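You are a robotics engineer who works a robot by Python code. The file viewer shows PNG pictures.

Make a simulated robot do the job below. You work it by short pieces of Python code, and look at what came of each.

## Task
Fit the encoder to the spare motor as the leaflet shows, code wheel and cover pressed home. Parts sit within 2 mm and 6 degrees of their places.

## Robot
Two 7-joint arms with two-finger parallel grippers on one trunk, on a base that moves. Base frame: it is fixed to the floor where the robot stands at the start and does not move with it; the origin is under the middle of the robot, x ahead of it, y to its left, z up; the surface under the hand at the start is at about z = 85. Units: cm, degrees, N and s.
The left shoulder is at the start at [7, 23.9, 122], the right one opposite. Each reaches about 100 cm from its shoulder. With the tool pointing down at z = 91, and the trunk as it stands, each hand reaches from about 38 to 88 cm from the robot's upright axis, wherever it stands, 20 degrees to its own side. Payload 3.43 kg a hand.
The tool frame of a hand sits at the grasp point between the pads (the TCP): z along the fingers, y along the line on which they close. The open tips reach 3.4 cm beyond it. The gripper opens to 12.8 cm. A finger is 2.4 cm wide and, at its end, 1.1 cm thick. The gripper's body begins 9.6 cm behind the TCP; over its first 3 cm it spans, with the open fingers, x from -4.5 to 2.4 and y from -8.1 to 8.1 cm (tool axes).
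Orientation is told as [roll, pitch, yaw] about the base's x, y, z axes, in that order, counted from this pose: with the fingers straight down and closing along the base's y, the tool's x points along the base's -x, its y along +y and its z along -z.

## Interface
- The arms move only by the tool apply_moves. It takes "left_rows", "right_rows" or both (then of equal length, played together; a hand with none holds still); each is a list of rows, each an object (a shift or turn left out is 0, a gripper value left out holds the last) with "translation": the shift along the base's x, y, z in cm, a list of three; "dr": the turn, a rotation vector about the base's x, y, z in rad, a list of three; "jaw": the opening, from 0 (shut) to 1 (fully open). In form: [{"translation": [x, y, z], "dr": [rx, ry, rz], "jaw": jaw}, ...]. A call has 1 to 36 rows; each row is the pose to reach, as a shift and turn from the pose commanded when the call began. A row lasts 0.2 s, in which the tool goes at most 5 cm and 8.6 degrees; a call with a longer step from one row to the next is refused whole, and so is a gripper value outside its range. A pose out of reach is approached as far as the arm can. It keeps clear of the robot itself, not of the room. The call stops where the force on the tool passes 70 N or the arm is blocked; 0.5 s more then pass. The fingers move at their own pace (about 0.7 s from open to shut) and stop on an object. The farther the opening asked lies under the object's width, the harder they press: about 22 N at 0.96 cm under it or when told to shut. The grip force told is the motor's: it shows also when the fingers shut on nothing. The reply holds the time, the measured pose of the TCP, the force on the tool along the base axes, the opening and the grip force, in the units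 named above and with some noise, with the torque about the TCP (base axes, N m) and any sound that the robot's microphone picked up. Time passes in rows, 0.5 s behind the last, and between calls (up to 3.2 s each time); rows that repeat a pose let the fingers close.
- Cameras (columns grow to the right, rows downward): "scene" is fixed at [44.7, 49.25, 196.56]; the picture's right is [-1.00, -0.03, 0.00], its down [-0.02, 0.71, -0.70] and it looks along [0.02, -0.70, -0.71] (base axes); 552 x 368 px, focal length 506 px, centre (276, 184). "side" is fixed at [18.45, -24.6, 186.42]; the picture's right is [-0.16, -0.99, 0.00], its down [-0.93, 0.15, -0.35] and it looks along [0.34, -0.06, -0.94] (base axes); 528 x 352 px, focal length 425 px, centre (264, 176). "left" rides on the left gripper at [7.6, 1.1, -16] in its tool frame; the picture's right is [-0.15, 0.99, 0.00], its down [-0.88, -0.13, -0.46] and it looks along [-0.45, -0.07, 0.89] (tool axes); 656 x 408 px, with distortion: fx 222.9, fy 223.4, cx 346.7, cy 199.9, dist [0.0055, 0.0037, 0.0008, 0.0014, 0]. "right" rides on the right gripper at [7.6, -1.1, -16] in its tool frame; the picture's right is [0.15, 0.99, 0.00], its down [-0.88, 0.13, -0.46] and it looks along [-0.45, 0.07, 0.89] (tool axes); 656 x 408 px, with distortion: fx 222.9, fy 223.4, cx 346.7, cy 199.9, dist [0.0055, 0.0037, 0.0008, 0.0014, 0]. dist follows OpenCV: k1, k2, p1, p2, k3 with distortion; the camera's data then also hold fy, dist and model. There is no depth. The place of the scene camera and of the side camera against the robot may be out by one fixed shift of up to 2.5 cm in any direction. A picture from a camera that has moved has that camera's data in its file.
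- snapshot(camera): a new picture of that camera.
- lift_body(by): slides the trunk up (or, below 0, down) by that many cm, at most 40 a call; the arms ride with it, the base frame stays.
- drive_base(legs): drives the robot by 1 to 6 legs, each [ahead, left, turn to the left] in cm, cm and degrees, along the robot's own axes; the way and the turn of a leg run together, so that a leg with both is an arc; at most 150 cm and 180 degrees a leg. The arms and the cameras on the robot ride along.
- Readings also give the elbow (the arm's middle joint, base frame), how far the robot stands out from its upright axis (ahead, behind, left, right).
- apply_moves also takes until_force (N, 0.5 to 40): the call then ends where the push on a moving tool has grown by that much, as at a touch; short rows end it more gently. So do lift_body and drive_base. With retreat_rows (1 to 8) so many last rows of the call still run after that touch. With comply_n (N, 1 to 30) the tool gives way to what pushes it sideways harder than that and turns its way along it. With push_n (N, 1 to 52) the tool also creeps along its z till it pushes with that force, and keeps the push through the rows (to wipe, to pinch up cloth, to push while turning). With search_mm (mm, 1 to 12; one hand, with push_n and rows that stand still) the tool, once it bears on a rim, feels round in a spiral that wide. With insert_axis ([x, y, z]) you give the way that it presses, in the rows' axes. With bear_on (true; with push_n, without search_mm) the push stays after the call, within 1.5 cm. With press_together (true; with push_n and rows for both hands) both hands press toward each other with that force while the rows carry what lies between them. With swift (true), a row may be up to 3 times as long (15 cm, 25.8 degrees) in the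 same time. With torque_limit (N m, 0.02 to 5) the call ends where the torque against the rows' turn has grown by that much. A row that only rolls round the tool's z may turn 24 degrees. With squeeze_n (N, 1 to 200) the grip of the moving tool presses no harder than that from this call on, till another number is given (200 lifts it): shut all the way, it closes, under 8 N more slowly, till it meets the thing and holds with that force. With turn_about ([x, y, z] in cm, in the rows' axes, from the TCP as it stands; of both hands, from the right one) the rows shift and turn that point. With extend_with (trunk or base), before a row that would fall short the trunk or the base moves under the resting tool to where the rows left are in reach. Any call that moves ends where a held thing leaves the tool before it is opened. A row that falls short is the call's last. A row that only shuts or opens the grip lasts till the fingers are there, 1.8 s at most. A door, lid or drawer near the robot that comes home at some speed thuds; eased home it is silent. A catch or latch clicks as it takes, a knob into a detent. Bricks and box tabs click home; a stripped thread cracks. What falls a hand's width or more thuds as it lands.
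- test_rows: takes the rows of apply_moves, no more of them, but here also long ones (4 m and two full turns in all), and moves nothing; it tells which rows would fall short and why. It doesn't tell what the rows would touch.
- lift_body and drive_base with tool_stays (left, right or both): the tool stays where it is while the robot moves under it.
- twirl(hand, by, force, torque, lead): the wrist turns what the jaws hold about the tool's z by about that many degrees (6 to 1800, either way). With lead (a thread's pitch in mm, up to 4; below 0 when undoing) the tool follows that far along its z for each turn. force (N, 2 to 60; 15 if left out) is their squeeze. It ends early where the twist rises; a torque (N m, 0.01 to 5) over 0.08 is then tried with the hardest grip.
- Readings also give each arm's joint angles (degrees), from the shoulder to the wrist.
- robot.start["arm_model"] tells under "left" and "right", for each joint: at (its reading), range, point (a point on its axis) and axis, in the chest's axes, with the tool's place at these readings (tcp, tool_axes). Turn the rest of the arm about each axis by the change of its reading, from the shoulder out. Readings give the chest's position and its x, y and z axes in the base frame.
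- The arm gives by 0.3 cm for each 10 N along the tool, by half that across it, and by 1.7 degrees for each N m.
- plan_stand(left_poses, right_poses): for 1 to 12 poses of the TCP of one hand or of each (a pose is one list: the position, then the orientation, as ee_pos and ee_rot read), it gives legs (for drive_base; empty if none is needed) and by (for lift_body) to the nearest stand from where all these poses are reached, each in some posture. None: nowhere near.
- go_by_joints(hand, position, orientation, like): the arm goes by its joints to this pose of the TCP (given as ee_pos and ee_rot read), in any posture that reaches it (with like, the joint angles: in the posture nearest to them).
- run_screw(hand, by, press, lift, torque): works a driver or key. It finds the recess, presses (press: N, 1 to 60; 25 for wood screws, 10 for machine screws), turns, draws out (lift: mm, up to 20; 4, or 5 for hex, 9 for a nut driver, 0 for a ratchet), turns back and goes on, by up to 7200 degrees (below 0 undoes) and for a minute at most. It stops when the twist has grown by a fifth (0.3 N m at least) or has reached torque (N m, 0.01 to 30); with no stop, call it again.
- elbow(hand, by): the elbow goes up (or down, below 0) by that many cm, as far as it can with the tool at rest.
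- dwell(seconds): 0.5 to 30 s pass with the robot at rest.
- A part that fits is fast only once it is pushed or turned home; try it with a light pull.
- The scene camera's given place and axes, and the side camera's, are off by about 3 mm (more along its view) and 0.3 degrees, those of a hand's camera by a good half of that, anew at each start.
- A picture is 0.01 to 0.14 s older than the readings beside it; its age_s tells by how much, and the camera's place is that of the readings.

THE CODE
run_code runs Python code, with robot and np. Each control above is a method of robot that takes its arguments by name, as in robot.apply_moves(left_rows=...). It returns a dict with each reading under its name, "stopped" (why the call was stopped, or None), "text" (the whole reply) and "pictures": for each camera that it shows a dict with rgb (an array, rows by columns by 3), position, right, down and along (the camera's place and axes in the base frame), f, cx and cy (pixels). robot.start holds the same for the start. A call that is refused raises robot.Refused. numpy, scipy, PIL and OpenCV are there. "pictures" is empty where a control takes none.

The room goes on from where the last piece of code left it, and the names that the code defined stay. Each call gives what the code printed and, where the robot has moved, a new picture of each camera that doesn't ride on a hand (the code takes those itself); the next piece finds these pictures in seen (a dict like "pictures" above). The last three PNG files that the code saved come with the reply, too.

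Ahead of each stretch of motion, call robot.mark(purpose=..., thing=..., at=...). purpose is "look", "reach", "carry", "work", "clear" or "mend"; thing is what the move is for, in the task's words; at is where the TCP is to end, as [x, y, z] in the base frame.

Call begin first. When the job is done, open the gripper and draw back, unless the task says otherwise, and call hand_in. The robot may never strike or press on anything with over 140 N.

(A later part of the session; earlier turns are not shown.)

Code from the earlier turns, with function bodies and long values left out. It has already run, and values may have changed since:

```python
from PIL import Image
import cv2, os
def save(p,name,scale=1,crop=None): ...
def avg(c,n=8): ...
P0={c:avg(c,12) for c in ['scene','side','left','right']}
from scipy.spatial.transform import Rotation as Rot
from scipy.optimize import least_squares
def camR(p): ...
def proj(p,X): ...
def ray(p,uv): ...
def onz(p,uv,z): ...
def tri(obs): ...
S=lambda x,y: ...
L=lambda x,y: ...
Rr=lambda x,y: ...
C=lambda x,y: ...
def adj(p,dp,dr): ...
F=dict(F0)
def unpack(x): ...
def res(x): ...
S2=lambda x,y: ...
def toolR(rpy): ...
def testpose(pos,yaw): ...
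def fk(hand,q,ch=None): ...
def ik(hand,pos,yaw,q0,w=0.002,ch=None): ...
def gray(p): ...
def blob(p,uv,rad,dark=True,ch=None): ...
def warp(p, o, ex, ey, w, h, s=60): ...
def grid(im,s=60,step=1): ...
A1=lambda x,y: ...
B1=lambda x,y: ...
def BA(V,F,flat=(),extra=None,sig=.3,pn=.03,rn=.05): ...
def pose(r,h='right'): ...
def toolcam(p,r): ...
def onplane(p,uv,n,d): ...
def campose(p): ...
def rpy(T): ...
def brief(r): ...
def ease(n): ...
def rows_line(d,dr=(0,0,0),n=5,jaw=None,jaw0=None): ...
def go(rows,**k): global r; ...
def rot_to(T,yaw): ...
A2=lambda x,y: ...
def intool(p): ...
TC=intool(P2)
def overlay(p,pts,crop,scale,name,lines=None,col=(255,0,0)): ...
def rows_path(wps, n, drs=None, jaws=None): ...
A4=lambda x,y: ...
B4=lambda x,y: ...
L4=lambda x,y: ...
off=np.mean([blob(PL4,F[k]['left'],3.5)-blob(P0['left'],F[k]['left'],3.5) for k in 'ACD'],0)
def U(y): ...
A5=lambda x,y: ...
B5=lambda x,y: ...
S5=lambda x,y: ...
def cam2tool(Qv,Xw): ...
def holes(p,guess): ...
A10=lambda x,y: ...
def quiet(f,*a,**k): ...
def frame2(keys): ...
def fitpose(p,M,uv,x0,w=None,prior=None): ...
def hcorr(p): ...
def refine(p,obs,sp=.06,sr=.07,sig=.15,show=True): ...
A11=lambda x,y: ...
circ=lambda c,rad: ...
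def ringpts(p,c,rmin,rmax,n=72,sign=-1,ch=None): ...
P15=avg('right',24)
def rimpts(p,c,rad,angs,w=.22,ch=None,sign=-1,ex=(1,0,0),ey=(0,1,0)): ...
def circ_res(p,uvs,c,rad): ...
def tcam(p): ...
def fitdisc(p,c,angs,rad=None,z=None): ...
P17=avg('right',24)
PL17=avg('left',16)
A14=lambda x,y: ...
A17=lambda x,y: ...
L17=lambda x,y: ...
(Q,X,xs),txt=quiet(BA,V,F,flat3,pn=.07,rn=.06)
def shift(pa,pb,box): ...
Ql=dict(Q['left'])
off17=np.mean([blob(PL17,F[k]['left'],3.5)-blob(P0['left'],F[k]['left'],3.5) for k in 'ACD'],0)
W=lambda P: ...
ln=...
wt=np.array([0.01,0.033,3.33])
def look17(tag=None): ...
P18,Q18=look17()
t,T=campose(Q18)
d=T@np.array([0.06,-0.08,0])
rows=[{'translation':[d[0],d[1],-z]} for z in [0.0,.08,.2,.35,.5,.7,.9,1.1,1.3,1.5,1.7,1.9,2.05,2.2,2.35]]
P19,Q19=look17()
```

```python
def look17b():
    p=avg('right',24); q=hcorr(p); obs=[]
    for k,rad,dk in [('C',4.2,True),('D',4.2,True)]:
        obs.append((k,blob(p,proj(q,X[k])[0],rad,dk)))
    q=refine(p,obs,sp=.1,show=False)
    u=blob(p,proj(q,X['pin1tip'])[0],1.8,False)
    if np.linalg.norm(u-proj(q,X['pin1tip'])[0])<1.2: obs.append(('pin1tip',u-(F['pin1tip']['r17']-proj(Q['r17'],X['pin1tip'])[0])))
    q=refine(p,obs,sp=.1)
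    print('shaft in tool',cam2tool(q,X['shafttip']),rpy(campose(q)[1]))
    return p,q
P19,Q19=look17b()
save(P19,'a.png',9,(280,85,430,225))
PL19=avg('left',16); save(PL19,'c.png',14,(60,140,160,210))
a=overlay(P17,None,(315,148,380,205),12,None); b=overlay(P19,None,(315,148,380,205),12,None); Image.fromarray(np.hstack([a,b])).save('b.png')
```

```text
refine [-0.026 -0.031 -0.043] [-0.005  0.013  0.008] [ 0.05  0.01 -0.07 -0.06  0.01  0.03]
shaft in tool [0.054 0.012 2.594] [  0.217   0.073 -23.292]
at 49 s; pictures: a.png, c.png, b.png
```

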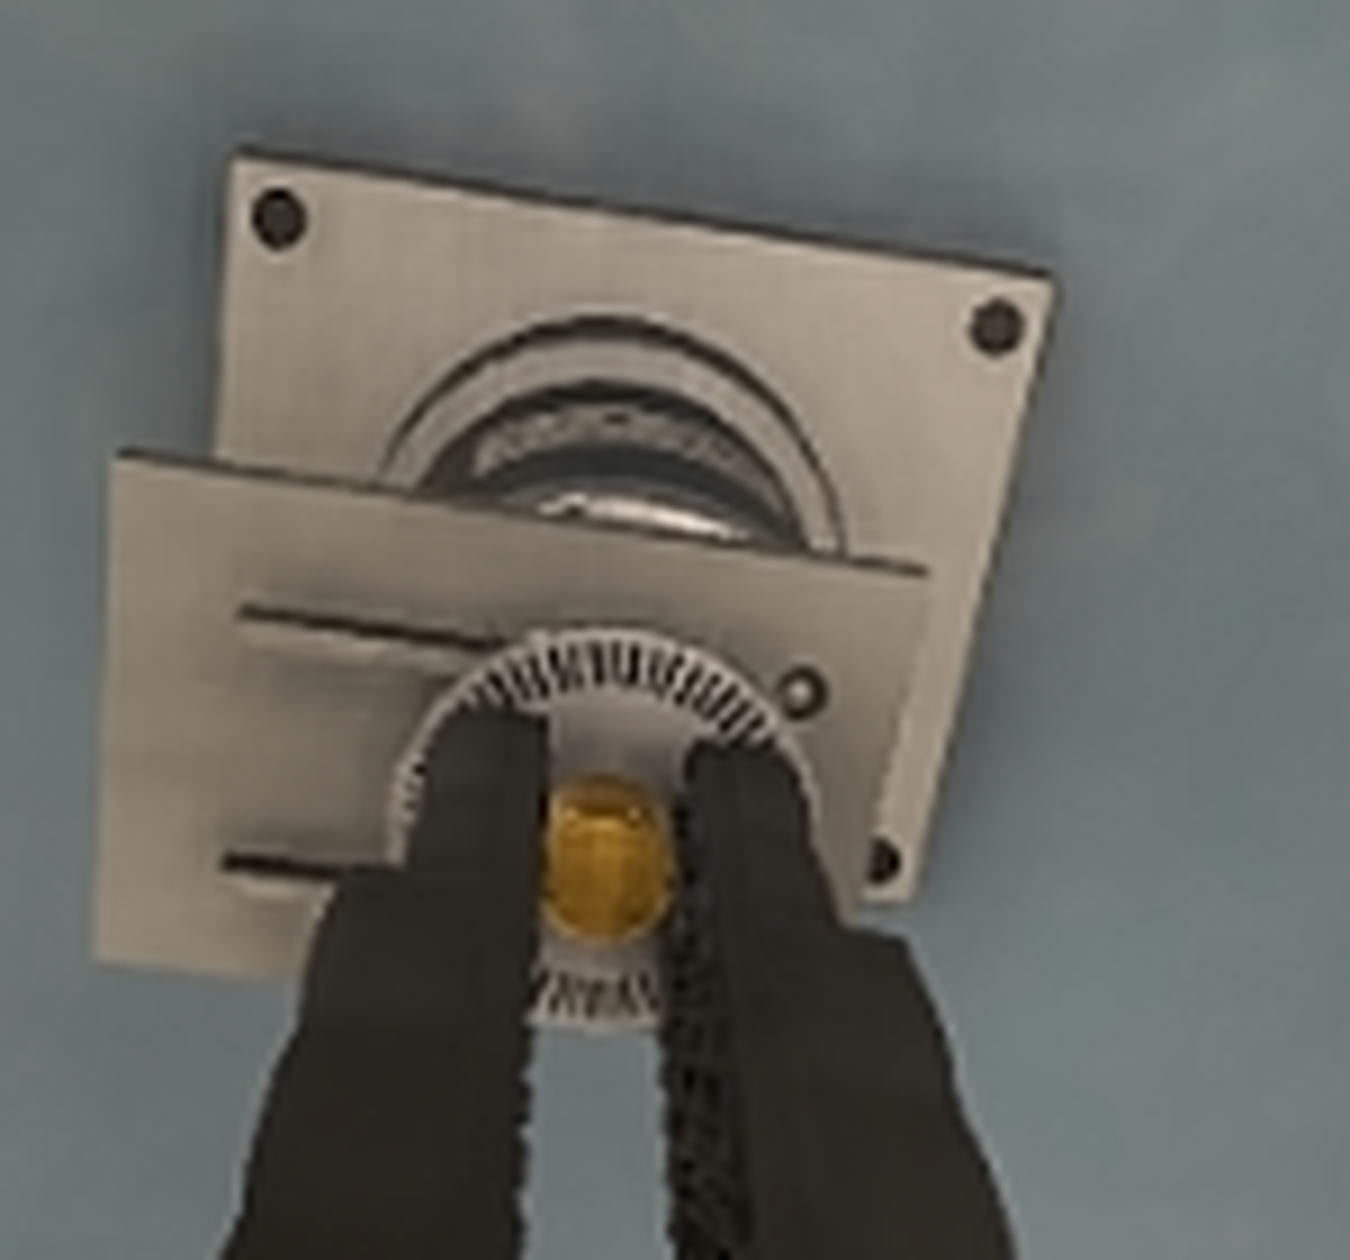

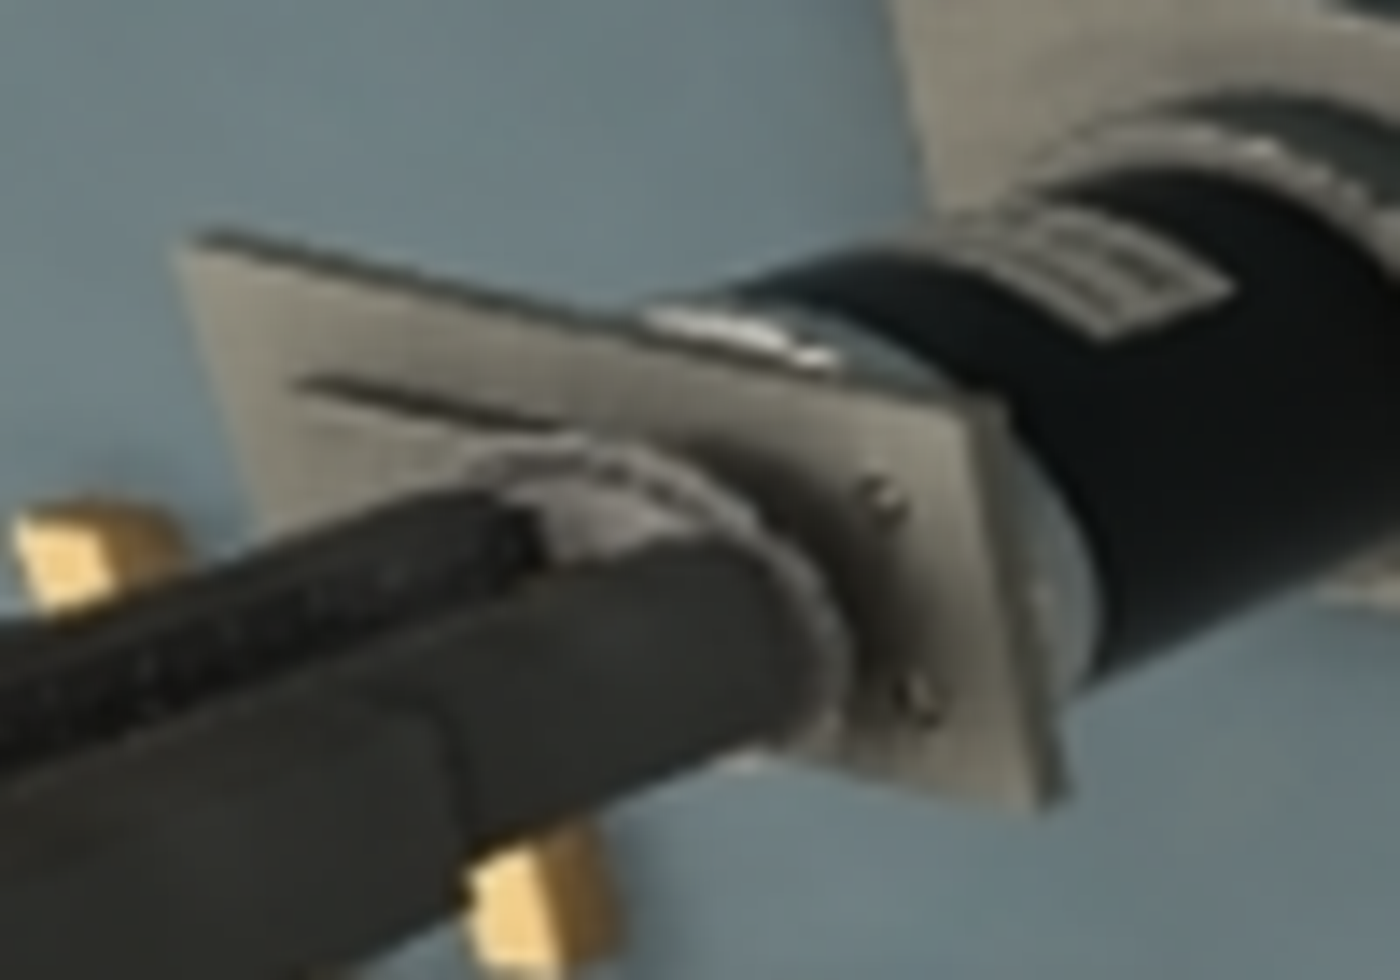

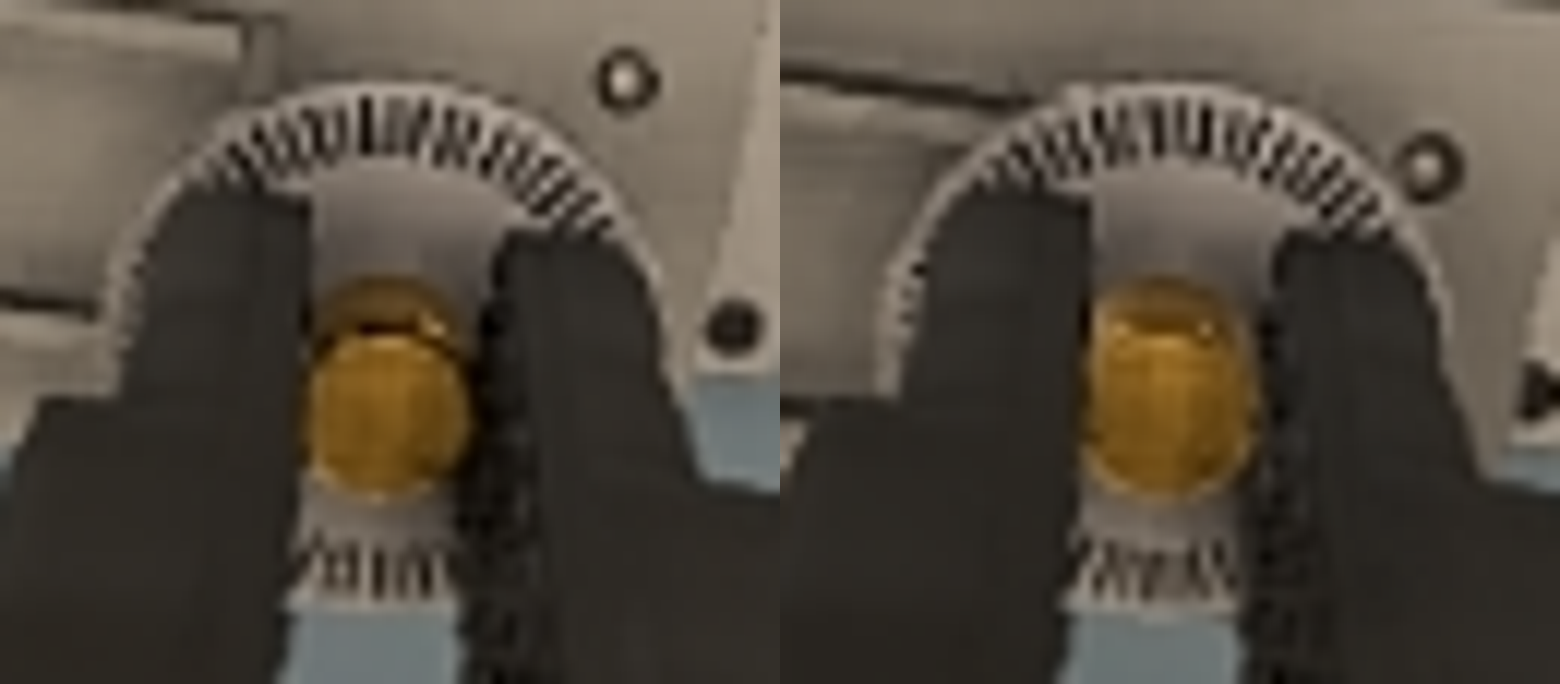

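```python
S15=lambda x,y:np.array([125+x/20,190+y/20]); S10=lambda x,y:np.array([220+x/24,122+y/24])
Q15=hcorr(P15)
# sensor frame: origin under the plug's middle on the table, x toward the slot, y left, z up
def spts(x):
    cw,cd,H,hb,bw,xr,xb,xf,ht,s1,s0,xl=x[4:]
    P={'top':(0,0,H)}
    for n,s in (('L',1),('R',-1)):
        P['cf'+n]=(cd/2,s*cw/2,H); P['cr'+n]=(-cd/2,s*cw/2,H)
        P['brt'+n]=(xr,s*bw/2,hb); P['brb'+n]=(xr,s*bw/2,0); P['bft'+n]=(xb,s*bw/2,hb)
        P['uft'+n]=(xf,s*bw/2,ht); P['ufb'+n]=(xf,s*bw/2,s1); P['lft'+n]=(xl,s*bw/2,s0); P['lfb'+n]=(xl,s*bw/2,0)
        P['urt'+n]=(xb,s*bw/2,ht); P['lrt'+n]=(xb,s*bw/2,s0); P['urb'+n]=(xb,s*bw/2,s1)
    Rz=Rot.from_euler('z',x[3],degrees=True).as_matrix()
    return {k:Rz@np.array(v)+x[:3] for k,v in P.items()}
so=[(Q['r5'],{'top':S5(321,561),'crR':S5(123,428),'crL':S5(492,503),'cfL':S5(531,668),'cfR':S5(177,602),'brtR':S5(410,255),'brtL':S5(858,335),'uftL':S5(912,664),'ufbL':S5(995,608),'lftL':S5(1057,572),'lfbL':S5(1180,493),'bftL':S5(895,535)}),
    (Q15,{'top':S15(402,722),'cfR':S15(192,557),'crR':S15(452,545),'crL':S15(613,862),'cfL':S15(368,878),'brtR':S15(728,300),'brtL':S15(905,703),'brbR':S15(990,143),'brbL':S15(1153,510),'uftR':S15(222,335),'ufbR':S15(305,288),'lftR':S15(392,240),'lfbR':S15(515,158)}),
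    (Q['r10'],{'top':S10(357,562),'crR':S10(280,365),'crL':S10(562,590),'cfL':S10(458,752),'cfR':S10(163,520),'brbR':S10(520,188),'brbL':S10(868,467),'uftL':S10(515,860),'brtR':S10(392,258),'brtL':S10(735,530)})]
def sres(x):
    P=spts(x[:16]); r_=[]
    for i,(q,o) in enumerate(so):
        dq=x[16+3*i:19+3*i]; qq=adj(q,dq,np.zeros(3)); r_.append(dq/(.1 if i==1 else .03))
        for k,u in o.items(): r_.append((proj(qq,P[k])[0]-u)/.3)
    for v in ['side','left','right']: r_.append((proj(Q[v],P['top'])[0]-F['conn'][v])/.3)
    return np.concatenate(r_)
s=least_squares(sres,np.r_[44.6,-41.55,85.05,-145,1.7,1.1,3.75,2.1,2.1,-.65,.7,1.6,1.9,1.4,.9,1.6,np.zeros(9)],loss='soft_l1')
SM=s.x[:16]; print(dict(zip('x y z yaw cw cd H hb bw xr xb xf ht s1 s0 xl'.split(),SM.round(3))),s.x[16:],np.std(s.fun)*.3)
print('disc top over plate',X['shafttip'][2]-(3.33-2.594)-X['m1'][2])
```

```text
{'x': np.float64(44.609), 'y': np.float64(-41.561), 'z': np.float64(85.007), 'yaw': np.float64(-147.458), 'cw': np.float64(1.799), 'cd': np.float64(1.204), 'H': np.float64(3.743), 'hb': np.float64(1.916), 'bw': np.float64(2.358), 'xr': np.float64(-0.678), 'xb': np.float64(0.845), 'xf': np.float64(1.848), 'ht': np.float64(1.964), 's1': np.float64(1.411), 's0': np.float64(0.927), 'xl': np.float64(1.859)} [-0.002  0.002  0.007  0.044 -0.107  0.017  0.007  0.012 -0.004] 0.24040748528489717
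disc top over plate 1.1756828402728132
at 49 s; pictures: none, as the robot has not moved
```

```python
robot.mark(purpose='work',thing='code wheel',at=[59.8,-42.9,100.7])
go([{'translation':[0,0,-z]} for z in [.15,.3,.4,.4,.4]])
P20,Q20=look17b()
go([{'translation':[0,0,z]} for z in [.3,.55,.68,.68,.68]])
P21,Q21=look17b()
```

```text
t=50.0 pos=[59.75, -42.87, 100.75] rot=[0.3, -0.2, -23.3] F=[1.8, 2.1, 11.4] Tq=[-0.01, -0.06, 0.03] gap=1.3 grip=22.1 q=[96.0, 61.6, -97.0, 98.1, -87.6, 87.4, -120.4] stopped=None
   right joints allow a turn about the tool's z of: [290.0, -50.0]
refine [ 0.058 -0.057  0.041] [-0.03   0.015  0.003] [-0.02 -0.02 -0.08 -0.01  0.07  0.05]
shaft in tool [0.051 0.015 2.584] [  0.336  -0.11  -23.26 ]
t=51.1 pos=[59.75, -42.86, 100.75] rot=[0.1, -0.4, -23.1] F=[5.0, -0.1, -1.6] Tq=[0.01, -0.18, 0.08] gap=1.3 grip=22.2 q=[96.1, 61.7, -96.9, 98.6, -87.7, 87.6, -120.1] stopped=None
   right joints allow a turn about the tool's z of: [290.0, -50.0]
refine [ 0.057 -0.059  0.043] [-0.027  0.012  0.001] [-0.03 -0.02 -0.07 -0.    0.06  0.04]
shaft in tool [0.051 0.014 2.578] [  0.292  -0.137 -23.251]
at 51 s; pictures: scene, side
```

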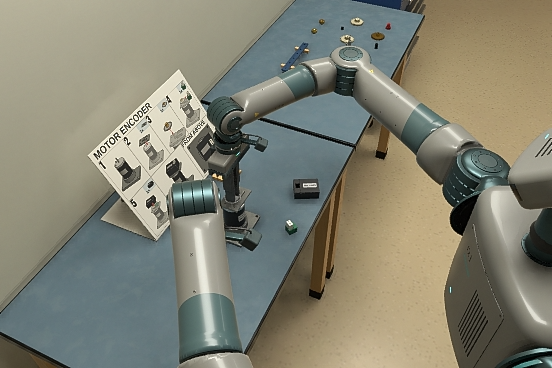

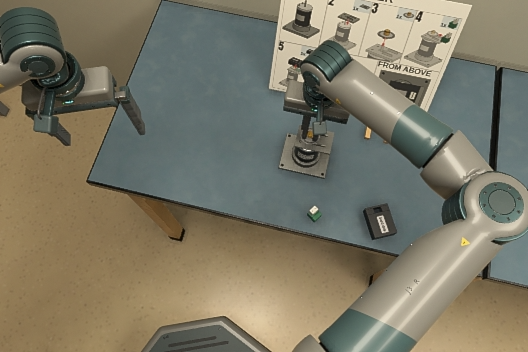

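```python
t,T=campose(Q21)
robot.mark(purpose='clear',thing='code wheel',at=list(t+[0,0,2.4]))
go([{'jaw':1.6/12.8,'translation':[0,0,-.05]},{'jaw':2.4/12.8},{'jaw':3.0/12.8,'translation':[0,0,.4]},{'jaw':3.2/12.8,'translation':[0,0,1.4]},{'translation':[0,0,2.2]}])
P22=avg('right',16); t,T=campose(hcorr(P22)); print(t,rpy(T))
SY=SM[3]+180
goal=np.array([SM[0],SM[1],92.6]); d=goal-t; dr=rot_to(T,SY)
rows=rows_path([[d[0]*.4,d[1]*.4,0.3],[d[0]*.85,d[1]*.85,d[2]*.3],[d[0],d[1],d[2]*.75],d],13,drs=[dr*.35,dr*.78,dr,dr]); rows.append(dict(rows[-1]))
print(robot.test_rows(right_rows=rows)['text'])
robot.mark(purpose='reach',thing='encoder sensor',at=[SM[0],SM[1],90.4])
go(rows)
P23=avg('right',24); t,T=campose(hcorr(P23)); print(t,rpy(T),goal)
save(P22,'c.png',9,(280,85,430,225)); save(P23,'a.png',2); save(P23,'b.png',14,(310,130,390,205))
```

```text
t=54.4 pos=[59.55, -42.78, 103.22] rot=[-0.1, -0.1, -23.2] F=[0.6, -0.2, 0.9] Tq=[-0.01, -0.02, 0.03] gap=3.22 grip=0.0 q=[97.9, 61.5, -95.7, 98.3, -86.4, 90.6, -120.1] stopped=None
   right joints allow a turn about the tool's z of: [290.0, -50.0]
[ 59.78  -42.838 103.049] [ -0.052   0.049 -23.246]
max step 2.56 6.92
every row is in reach
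t=57.5 pos=[44.36, -41.55, 92.55] rot=[0.2, 0.1, 32.7] F=[0.2, 0.4, 1.0] Tq=[0.02, -0.02, 0.02] gap=3.22 grip=0.0 q=[86.2, 76.1, -98.8, 125.7, -98.2, 80.4, -162.3] stopped=None
   right joints allow a turn about the tool's z of: [330.0, -10.0]
[ 44.521 -41.444  92.596] [ 0.129  0.247 32.759] [ 44.609 -41.561  92.6  ]
at 58 s; pictures: scene, side, c.png, a.png, b.png
```

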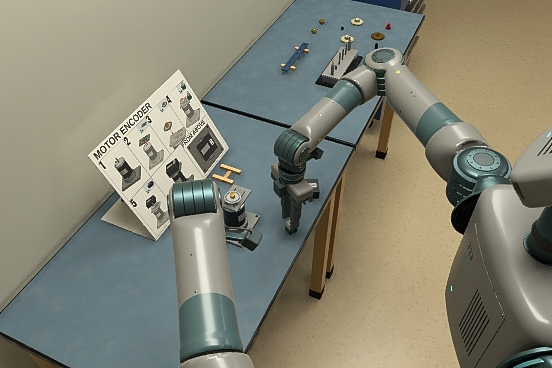

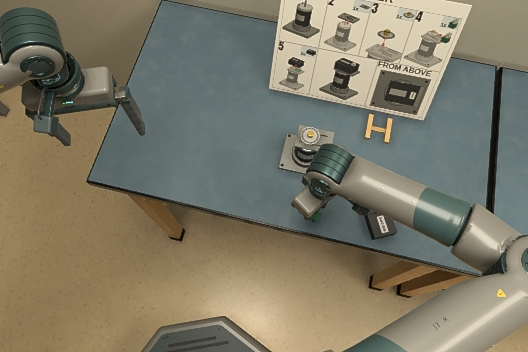

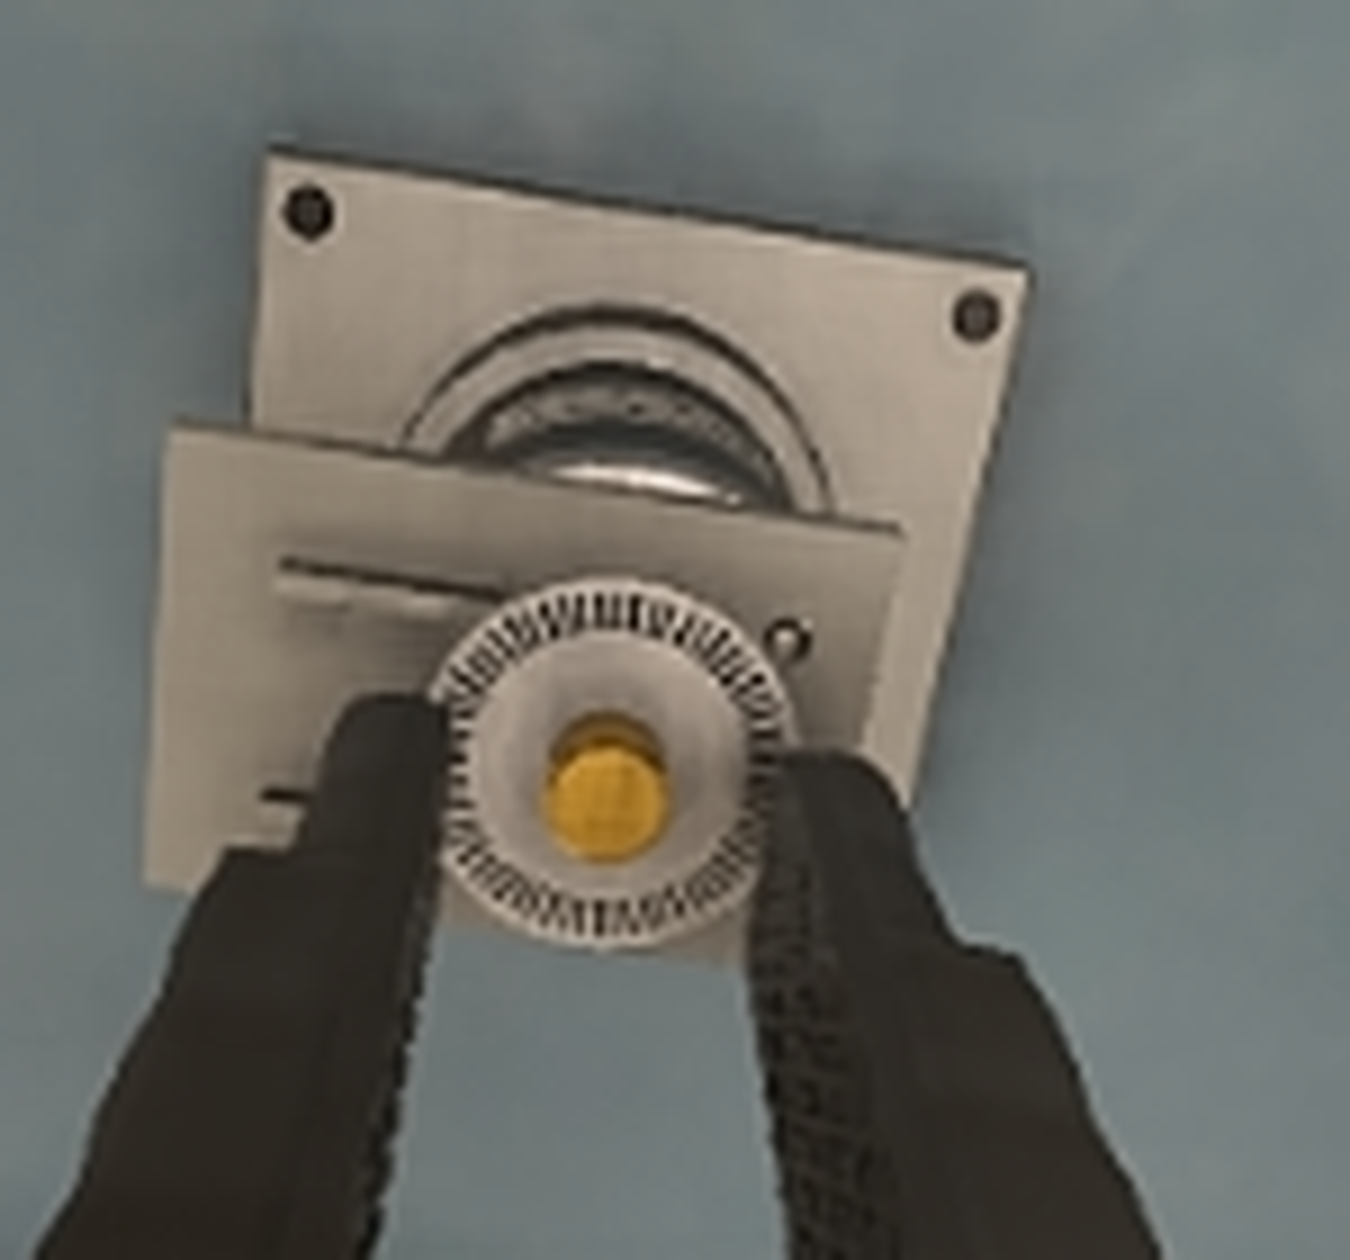

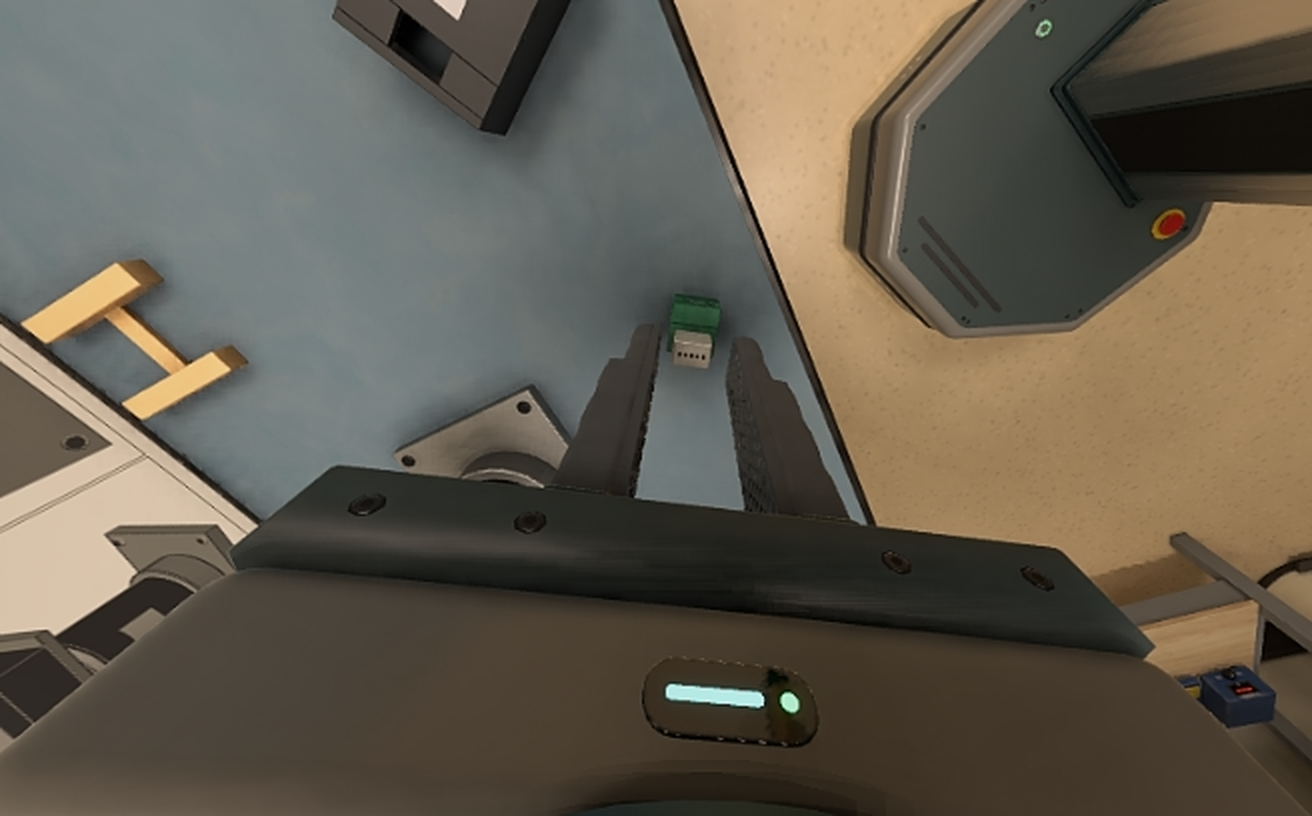

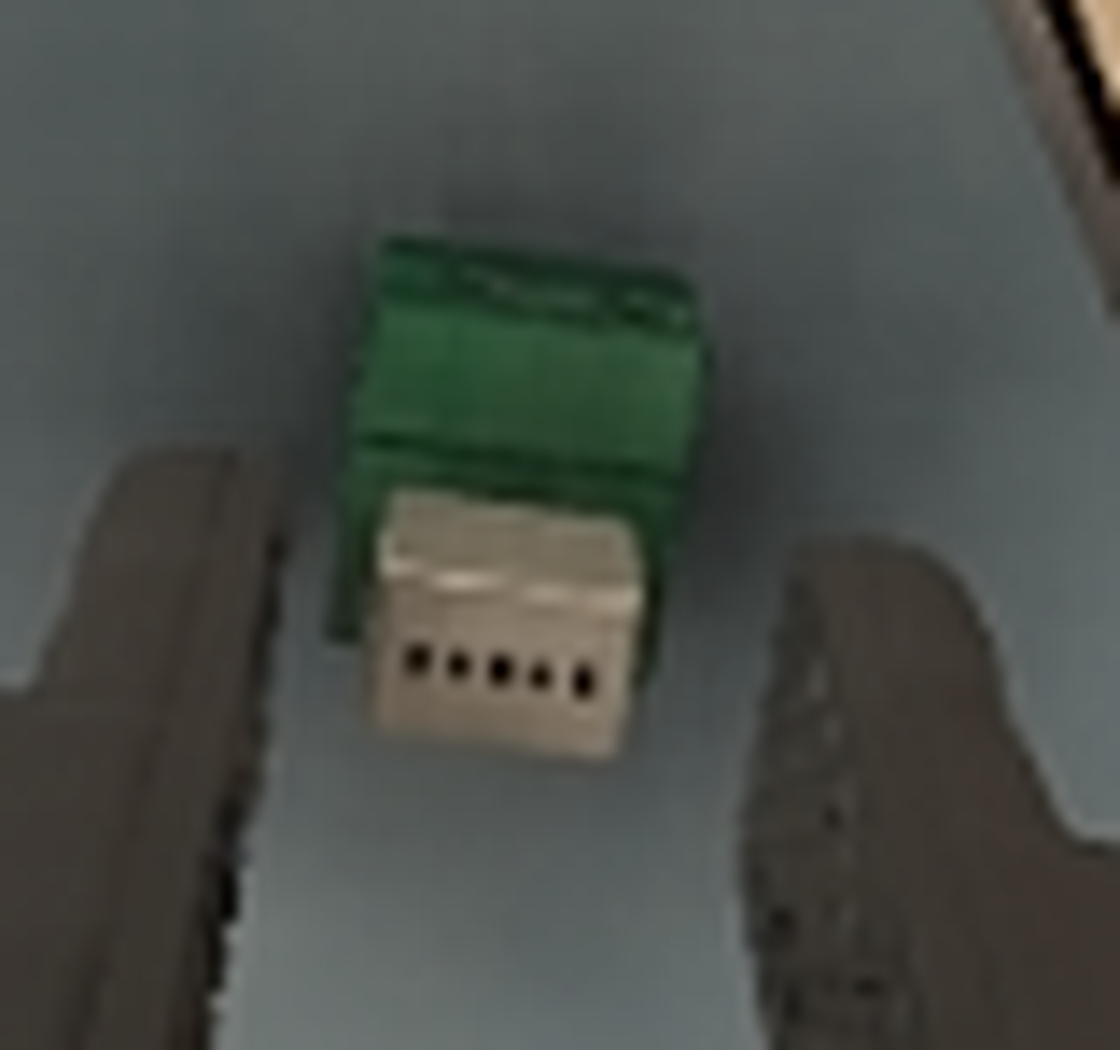

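```python
S23=lambda x,y:np.array([310+x/14,130+y/14])
Q23=refine(P23,[('C',blob(P23,(262,203.7),4.7)),('B',blob(P23,(204.3,230.5),4.5)),(np.array([SM[0],SM[1],SM[2]+SM[6]]),S23(501,671))],sp=.1)
o23={'top':S23(501,671),'cfR':S23(378,567),'cfL':S23(641,600),'crR':S23(370,728),'crL':S23(617,763),'uftR':S23(371,302),'uftL':S23(710,341),'lfbR':S23(380,236),'lfbL':S23(695,275),'brtR':S23(328,640)}
so.append((Q23,o23))
s=least_squares(sres,np.r_[SM,np.zeros(12)],loss='soft_l1')
SM=s.x[:16]; print(dict(zip('x y z yaw cw cd H hb bw xr xb xf ht s1 s0 xl'.split(),SM.round(3).tolist())),s.x[16:],np.std(s.fun)*.3)
Q23=adj(Q23,s.x[25:28],np.zeros(3)); SP=spts(SM)
print('top in tool',cam2tool(Q23,SP['top']),rpy(campose(Q23)[1]))
def swire(P): 
    return [[P[k] for k in l] for l in (['cfL','cfR','crR','crL','cfL'],['uftL','uftR','urtR','urtL','uftL'],['bftL','bftR','brtR','brtL','bftL'],['lfbL','lfbR','lftR','lftL','lfbL'],['ufbL','ufbR'])]
overlay(Q23,None,(325,140,370,190),22,'a.png',swire(SP));
t,T=campose(Q23); SY=SM[3]+180
dr=rot_to(T,SY)*0.8; Tn=Rot.from_rotvec(dr).as_matrix()@T
d=SM[:3]-Tn@np.array([0.05,0.03,5.42])-t; print(d,np.degrees(dr))
rows=[{'translation':[d[0]*a,d[1]*a,d[2]*b],'dr':list(dr*a),'jaw':j/12.8} for a,b,j in [(.6,.2,3.2),(1,.5,3.1),(1,.8,2.8),(1,.95,2.5),(1,1,2.2),(1,1,1.9),(1,1,1.5),(1,1,.7),(1,1,.7)]]
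go(rows)
P24=avg('right',24); t,T=campose(hcorr(P24)); print(t,rpy(T))
save(P24,'b.png',14,(310,130,390,205))
```

```text
refine [-0.054 -0.123 -0.154] [0.003 0.009 0.027] [ 0.04 -0.06  0.02  0.05 -0.07 -0.03]
{'x': 44.613, 'y': -41.563, 'z': 84.967, 'yaw': -147.032, 'cw': 1.762, 'cd': 1.203, 'H': 3.781, 'hb': 1.914, 'bw': 2.277, 'xr': -0.636, 'xb': 0.893, 'xf': 1.895, 'ht': 1.954, 's1': 1.406, 's0': 0.917, 'xl': 1.904} [ 0.001 -0.004 -0.002  0.01  -0.185 -0.052  0.004  0.007 -0.006 -0.002  0.012  0.021] 6.067997431935095
top in tool [-0.137 -0.095  3.714] [ 0.136  0.253 32.786]
[ 0.212 -0.005 -2.076] [ 0.018 -0.229  0.146]
t=59.7 pos=[44.61, -41.62, 90.55] rot=[0.1, -0.3, 32.6] F=[0.7, 0.1, 0.5] Tq=[0.04, 0.01, 0.0] gap=1.71 grip=21.5 q=[83.9, 75.5, -99.6, 124.5, -100.4, 77.8, -162.4] stopped=None
   right joints allow a turn about the tool's z of: [330.0, -10.0]
[ 44.844 -41.488  90.478] [ 0.147 -0.216 32.575]
at 60 s; pictures: scene, side, a.png, b.png
```

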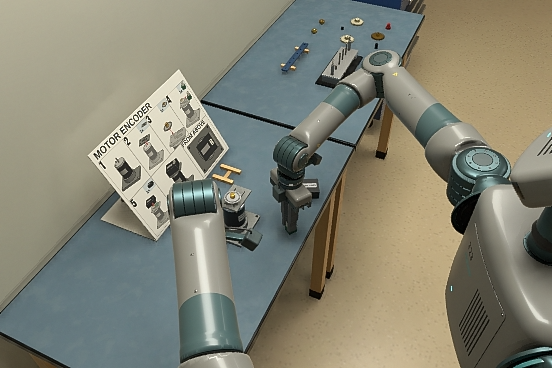

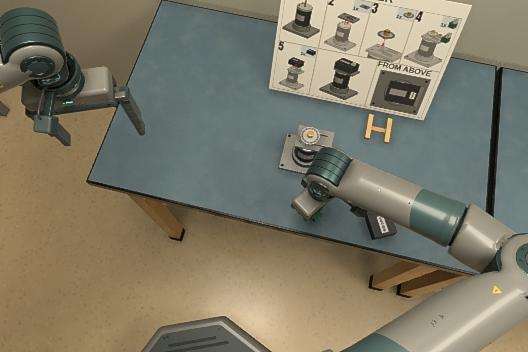

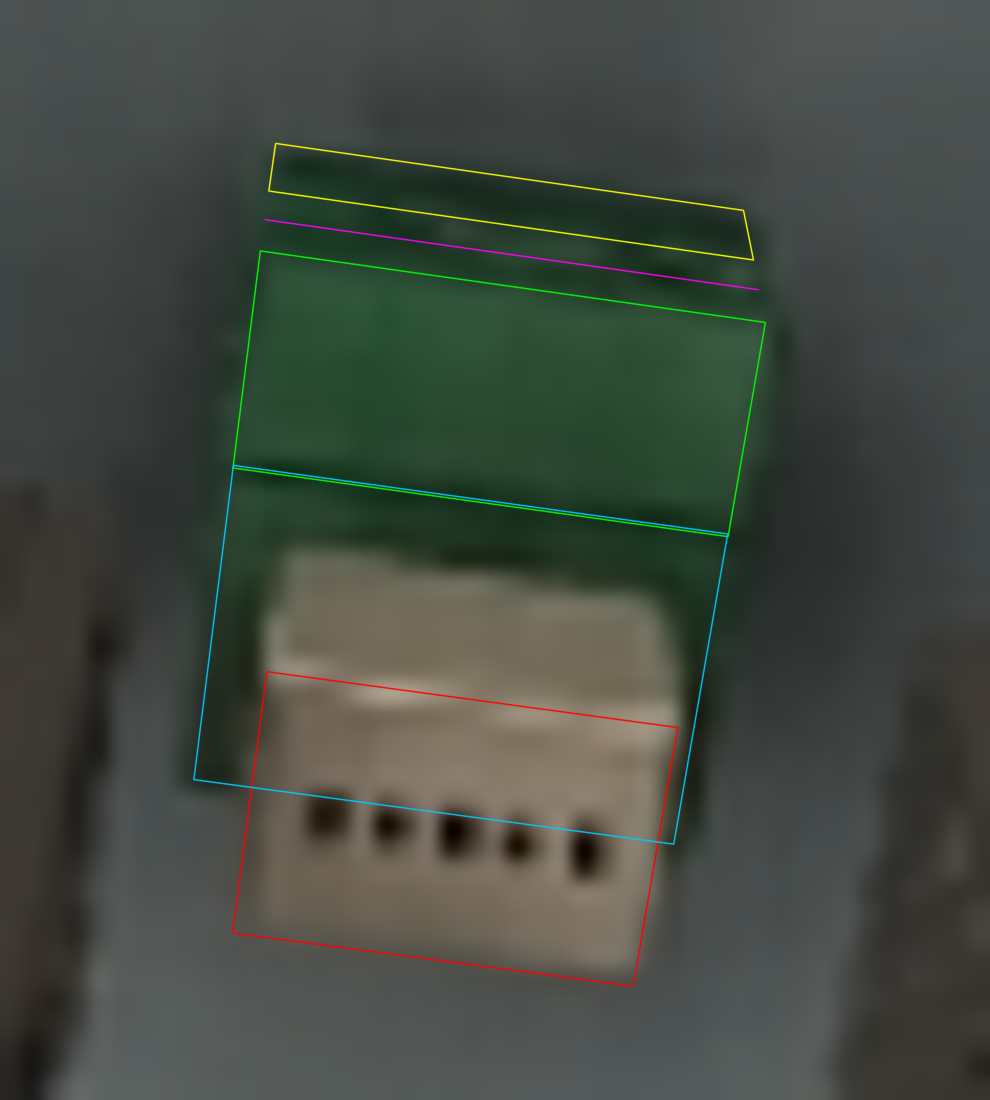

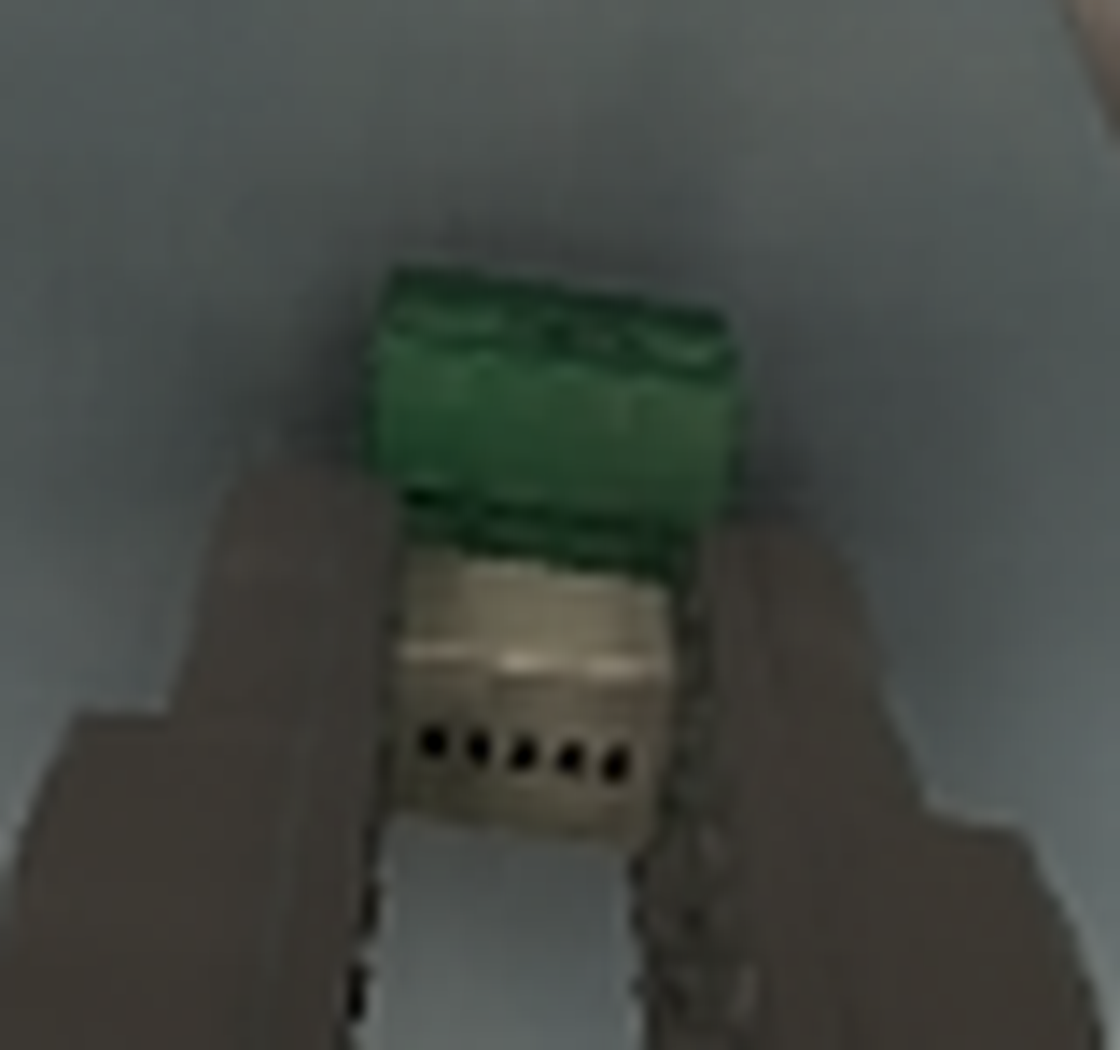

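```python
sw=lambda k:k[:-1]+{'L':'R','R':'L'}.get(k[-1],k[-1]) if k!='top' else k
o23={sw(k):v for k,v in o23.items()}
Q23=refine(P23,[('C',blob(P23,(262,203.7),4.7)),('B',blob(P23,(204.3,230.5),4.5)),(np.array([SM[0],SM[1],SM[2]+SM[6]]),S23(501,671))],sp=.1)
so[3]=(Q23,o23)
s=least_squares(sres,np.r_[SM,np.zeros(12)],loss='soft_l1')
SM=s.x[:16]; print(dict(zip('x y z yaw cw cd H hb bw xr xb xf ht s1 s0 xl'.split(),SM.round(3).tolist())),s.x[16:],np.std(s.fun)*.3)
q=hcorr(P24); SP=spts(SM)
Q24=refine(P24,[('C',blob(P24,proj(q,X['C'])[0],5)),('B',blob(P24,proj(q,X['B'])[0],4.7))],sp=.1)
print('base in tool',cam2tool(Q24,SM[:3]),'top',cam2tool(Q24,SP['top']),rpy(campose(Q24)[1]))
SL={k:v*np.array([1,-1,-1]) for k,v in spts(np.r_[0,0,0,0,SM[4:]]).items()}  # tool-like axes
o24={'top':S23(523,754),'uftL':S23(374,333),'uftR':S23(742,381),'lfbL':S23(390,263),'lfbR':S23(727,312),'cfL':S23(398,645),'cfR':S23(675,678)}
pins24=[blob(P24,S23(*a),1.6) for a in [(433,741),(479,748),(523,754),(570,760),(615,766)]]; print(np.mean(pins24,0),S23(523,754))
o24['top']=np.mean(pins24,0)
z0=cam2tool(Q24,SM[:3])[2]
xs24,rs=fitpose(TC,np.array([SL[k] for k in o24]),np.array(list(o24.values())),np.array([0,0,z0,0,0,0]),w=[2,1,1,1,1,.7,.7],prior=np.array([9,9,.04,.003,.005,.01])); print(xs24[:3],np.degrees(xs24[3:]),rs.round(2).tolist())
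# rails, from three views of the plate
def plateframe(o,yaw): return dict(o=np.array(o),ex=U(yaw-90),ey=U(yaw))
ims=[]
for v,o,yw in [('r2',X['phole'],-23.1),('r5',X['qh'],-49.4),('r13',[59.886,-42.87,96.14],-23.1)]:
    ims.append(grid(warp(Q[v],np.array(o)+2.5*U(yw-90)+[0,0,0],U(yw-90),-U(yw),4.5,4.5,110),110,.5))
Image.fromarray(np.hstack(ims)).save('a.png')
```

```text
refine [-0.049 -0.123 -0.159] [0.003 0.009 0.027] [ 0.05 -0.06  0.02  0.06 -0.07 -0.03]
{'x': 44.598, 'y': -41.564, 'z': 84.998, 'yaw': -147.236, 'cw': 1.789, 'cd': 1.195, 'H': 3.743, 'hb': 1.914, 'bw': 2.364, 'xr': -0.678, 'xb': 0.85, 'xf': 1.864, 'ht': 1.953, 's1': 1.406, 's0': 0.925, 'xl': 1.864} [ 0.    -0.008  0.004  0.033 -0.105  0.013  0.004  0.01  -0.002  0.009  0.012  0.003] 0.2524195428680784
refine [-0.297 -0.043  0.318] [-0.078 -0.165  0.18 ] [ 0.04 -0.91 -0.    0.95]
base in tool [ 0.007 -0.054  5.799] top [-0.013 -0.054  2.055] [-0.007 -0.313 32.756]
[347.474 183.884] [347.357 183.857]
[0.125 0.04  5.678] [ 0.096  0.975 -0.892] [[-0.13, -0.96], [0.39, 1.08], [0.03, 0.98], [0.02, 0.2], [-0.16, -0.2], [-0.31, -0.19], [0.29, -0.06]]
at 60 s; pictures: a.png
```

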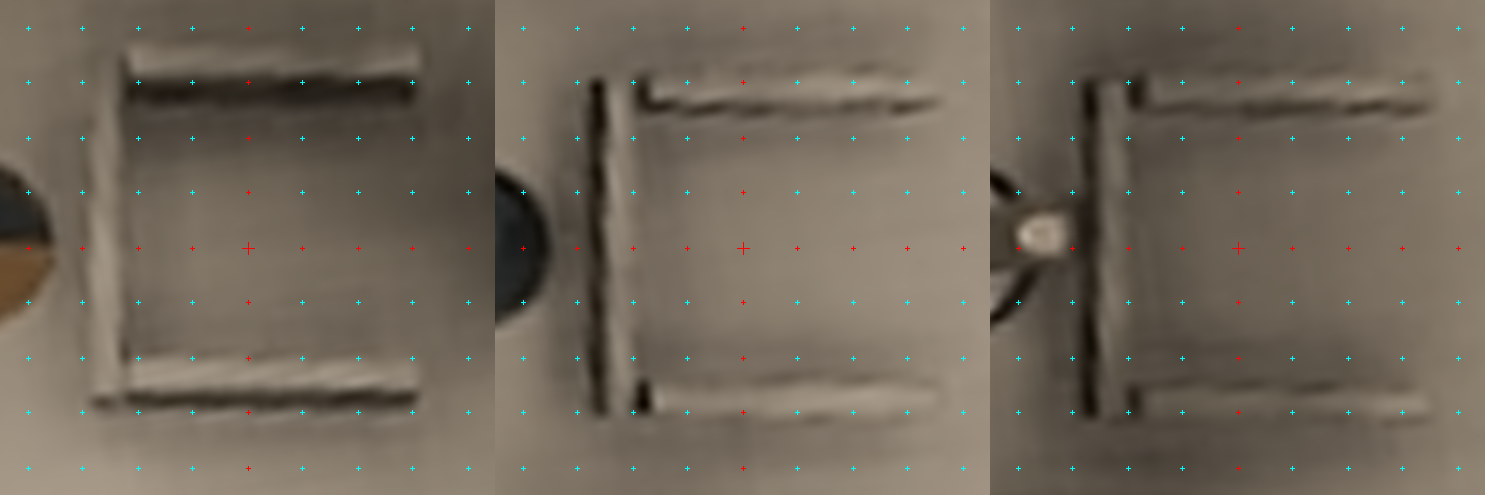

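```python
save(P24,'a.png',2); save(P23,'b.png',8,(155,0,305,80))
g23=gray(P23).astype(np.uint8); g24=gray(P24).astype(np.uint8)
pts=[((240.3,64.5),87.7),((252.7,67.3),85.0),((166.2,8.5),87.7),((218.5,41.5),87.7),((195.5,24.5),87.7),((60.5,131.5),86.25),((71.5,143),86.25),((10.5,162),86.25),((25,171),86.25),((115.5,184),86.25),((61,202),86.25),((71,210),86.25),((265.7,194),85.9),((262,203.7),86.1),((37.5,221),87.0)]
Xw=np.array([onz(Q23,u,z) for u,z in pts]); q=hcorr(P24); q=adj(q,np.array([-.05,-.12,-.1]),np.zeros(3))
u0=np.array([u for u,z in pts],np.float32)-.5; u1=(proj(q,Xw)-.5).astype(np.float32)
u1n,st,er=cv2.calcOpticalFlowPyrLK(g23,g24,u0.reshape(-1,1,2),u1.reshape(-1,1,2).copy(),winSize=(9,9),maxLevel=0,flags=cv2.OPTFLOW_USE_INITIAL_FLOW)
u1n=u1n.reshape(-1,2); print((u1n-u1).round(1).tolist(),st.ravel(),u1.round(0).tolist())
```

```text
[[-0.10000000149011612, -0.4000000059604645], [0.10000000149011612, -0.30000001192092896], [0.0, 0.0], [0.20000000298023224, -0.4000000059604645], [-0.30000001192092896, -1.0], [-0.5, -1.0], [-0.6000000238418579, -0.8999999761581421], [0.0, 0.0], [-2.799999952316284, -1.899999976158142], [-0.5, -0.6000000238418579], [-0.6000000238418579, -1.0], [-0.8999999761581421, -0.8999999761581421], [-0.30000001192092896, -0.4000000059604645], [-0.4000000059604645, -0.5], [-1.399999976158142, -0.699999988079071]] [1 1 0 1 1 1 1 0 0 1 1 1 1 1 1] [[229.0, 58.0], [245.0, 62.0], [143.0, -7.0], [204.0, 32.0], [177.0, 12.0], [33.0, 133.0], [47.0, 146.0], [-20.0, 167.0], [-3.0, 176.0], [98.0, 190.0], [39.0, 209.0], [51.0, 218.0], [261.0, 200.0], [257.0, 210.0], [14.0, 230.0]]
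at 60 s; pictures: a.png, b.png
```

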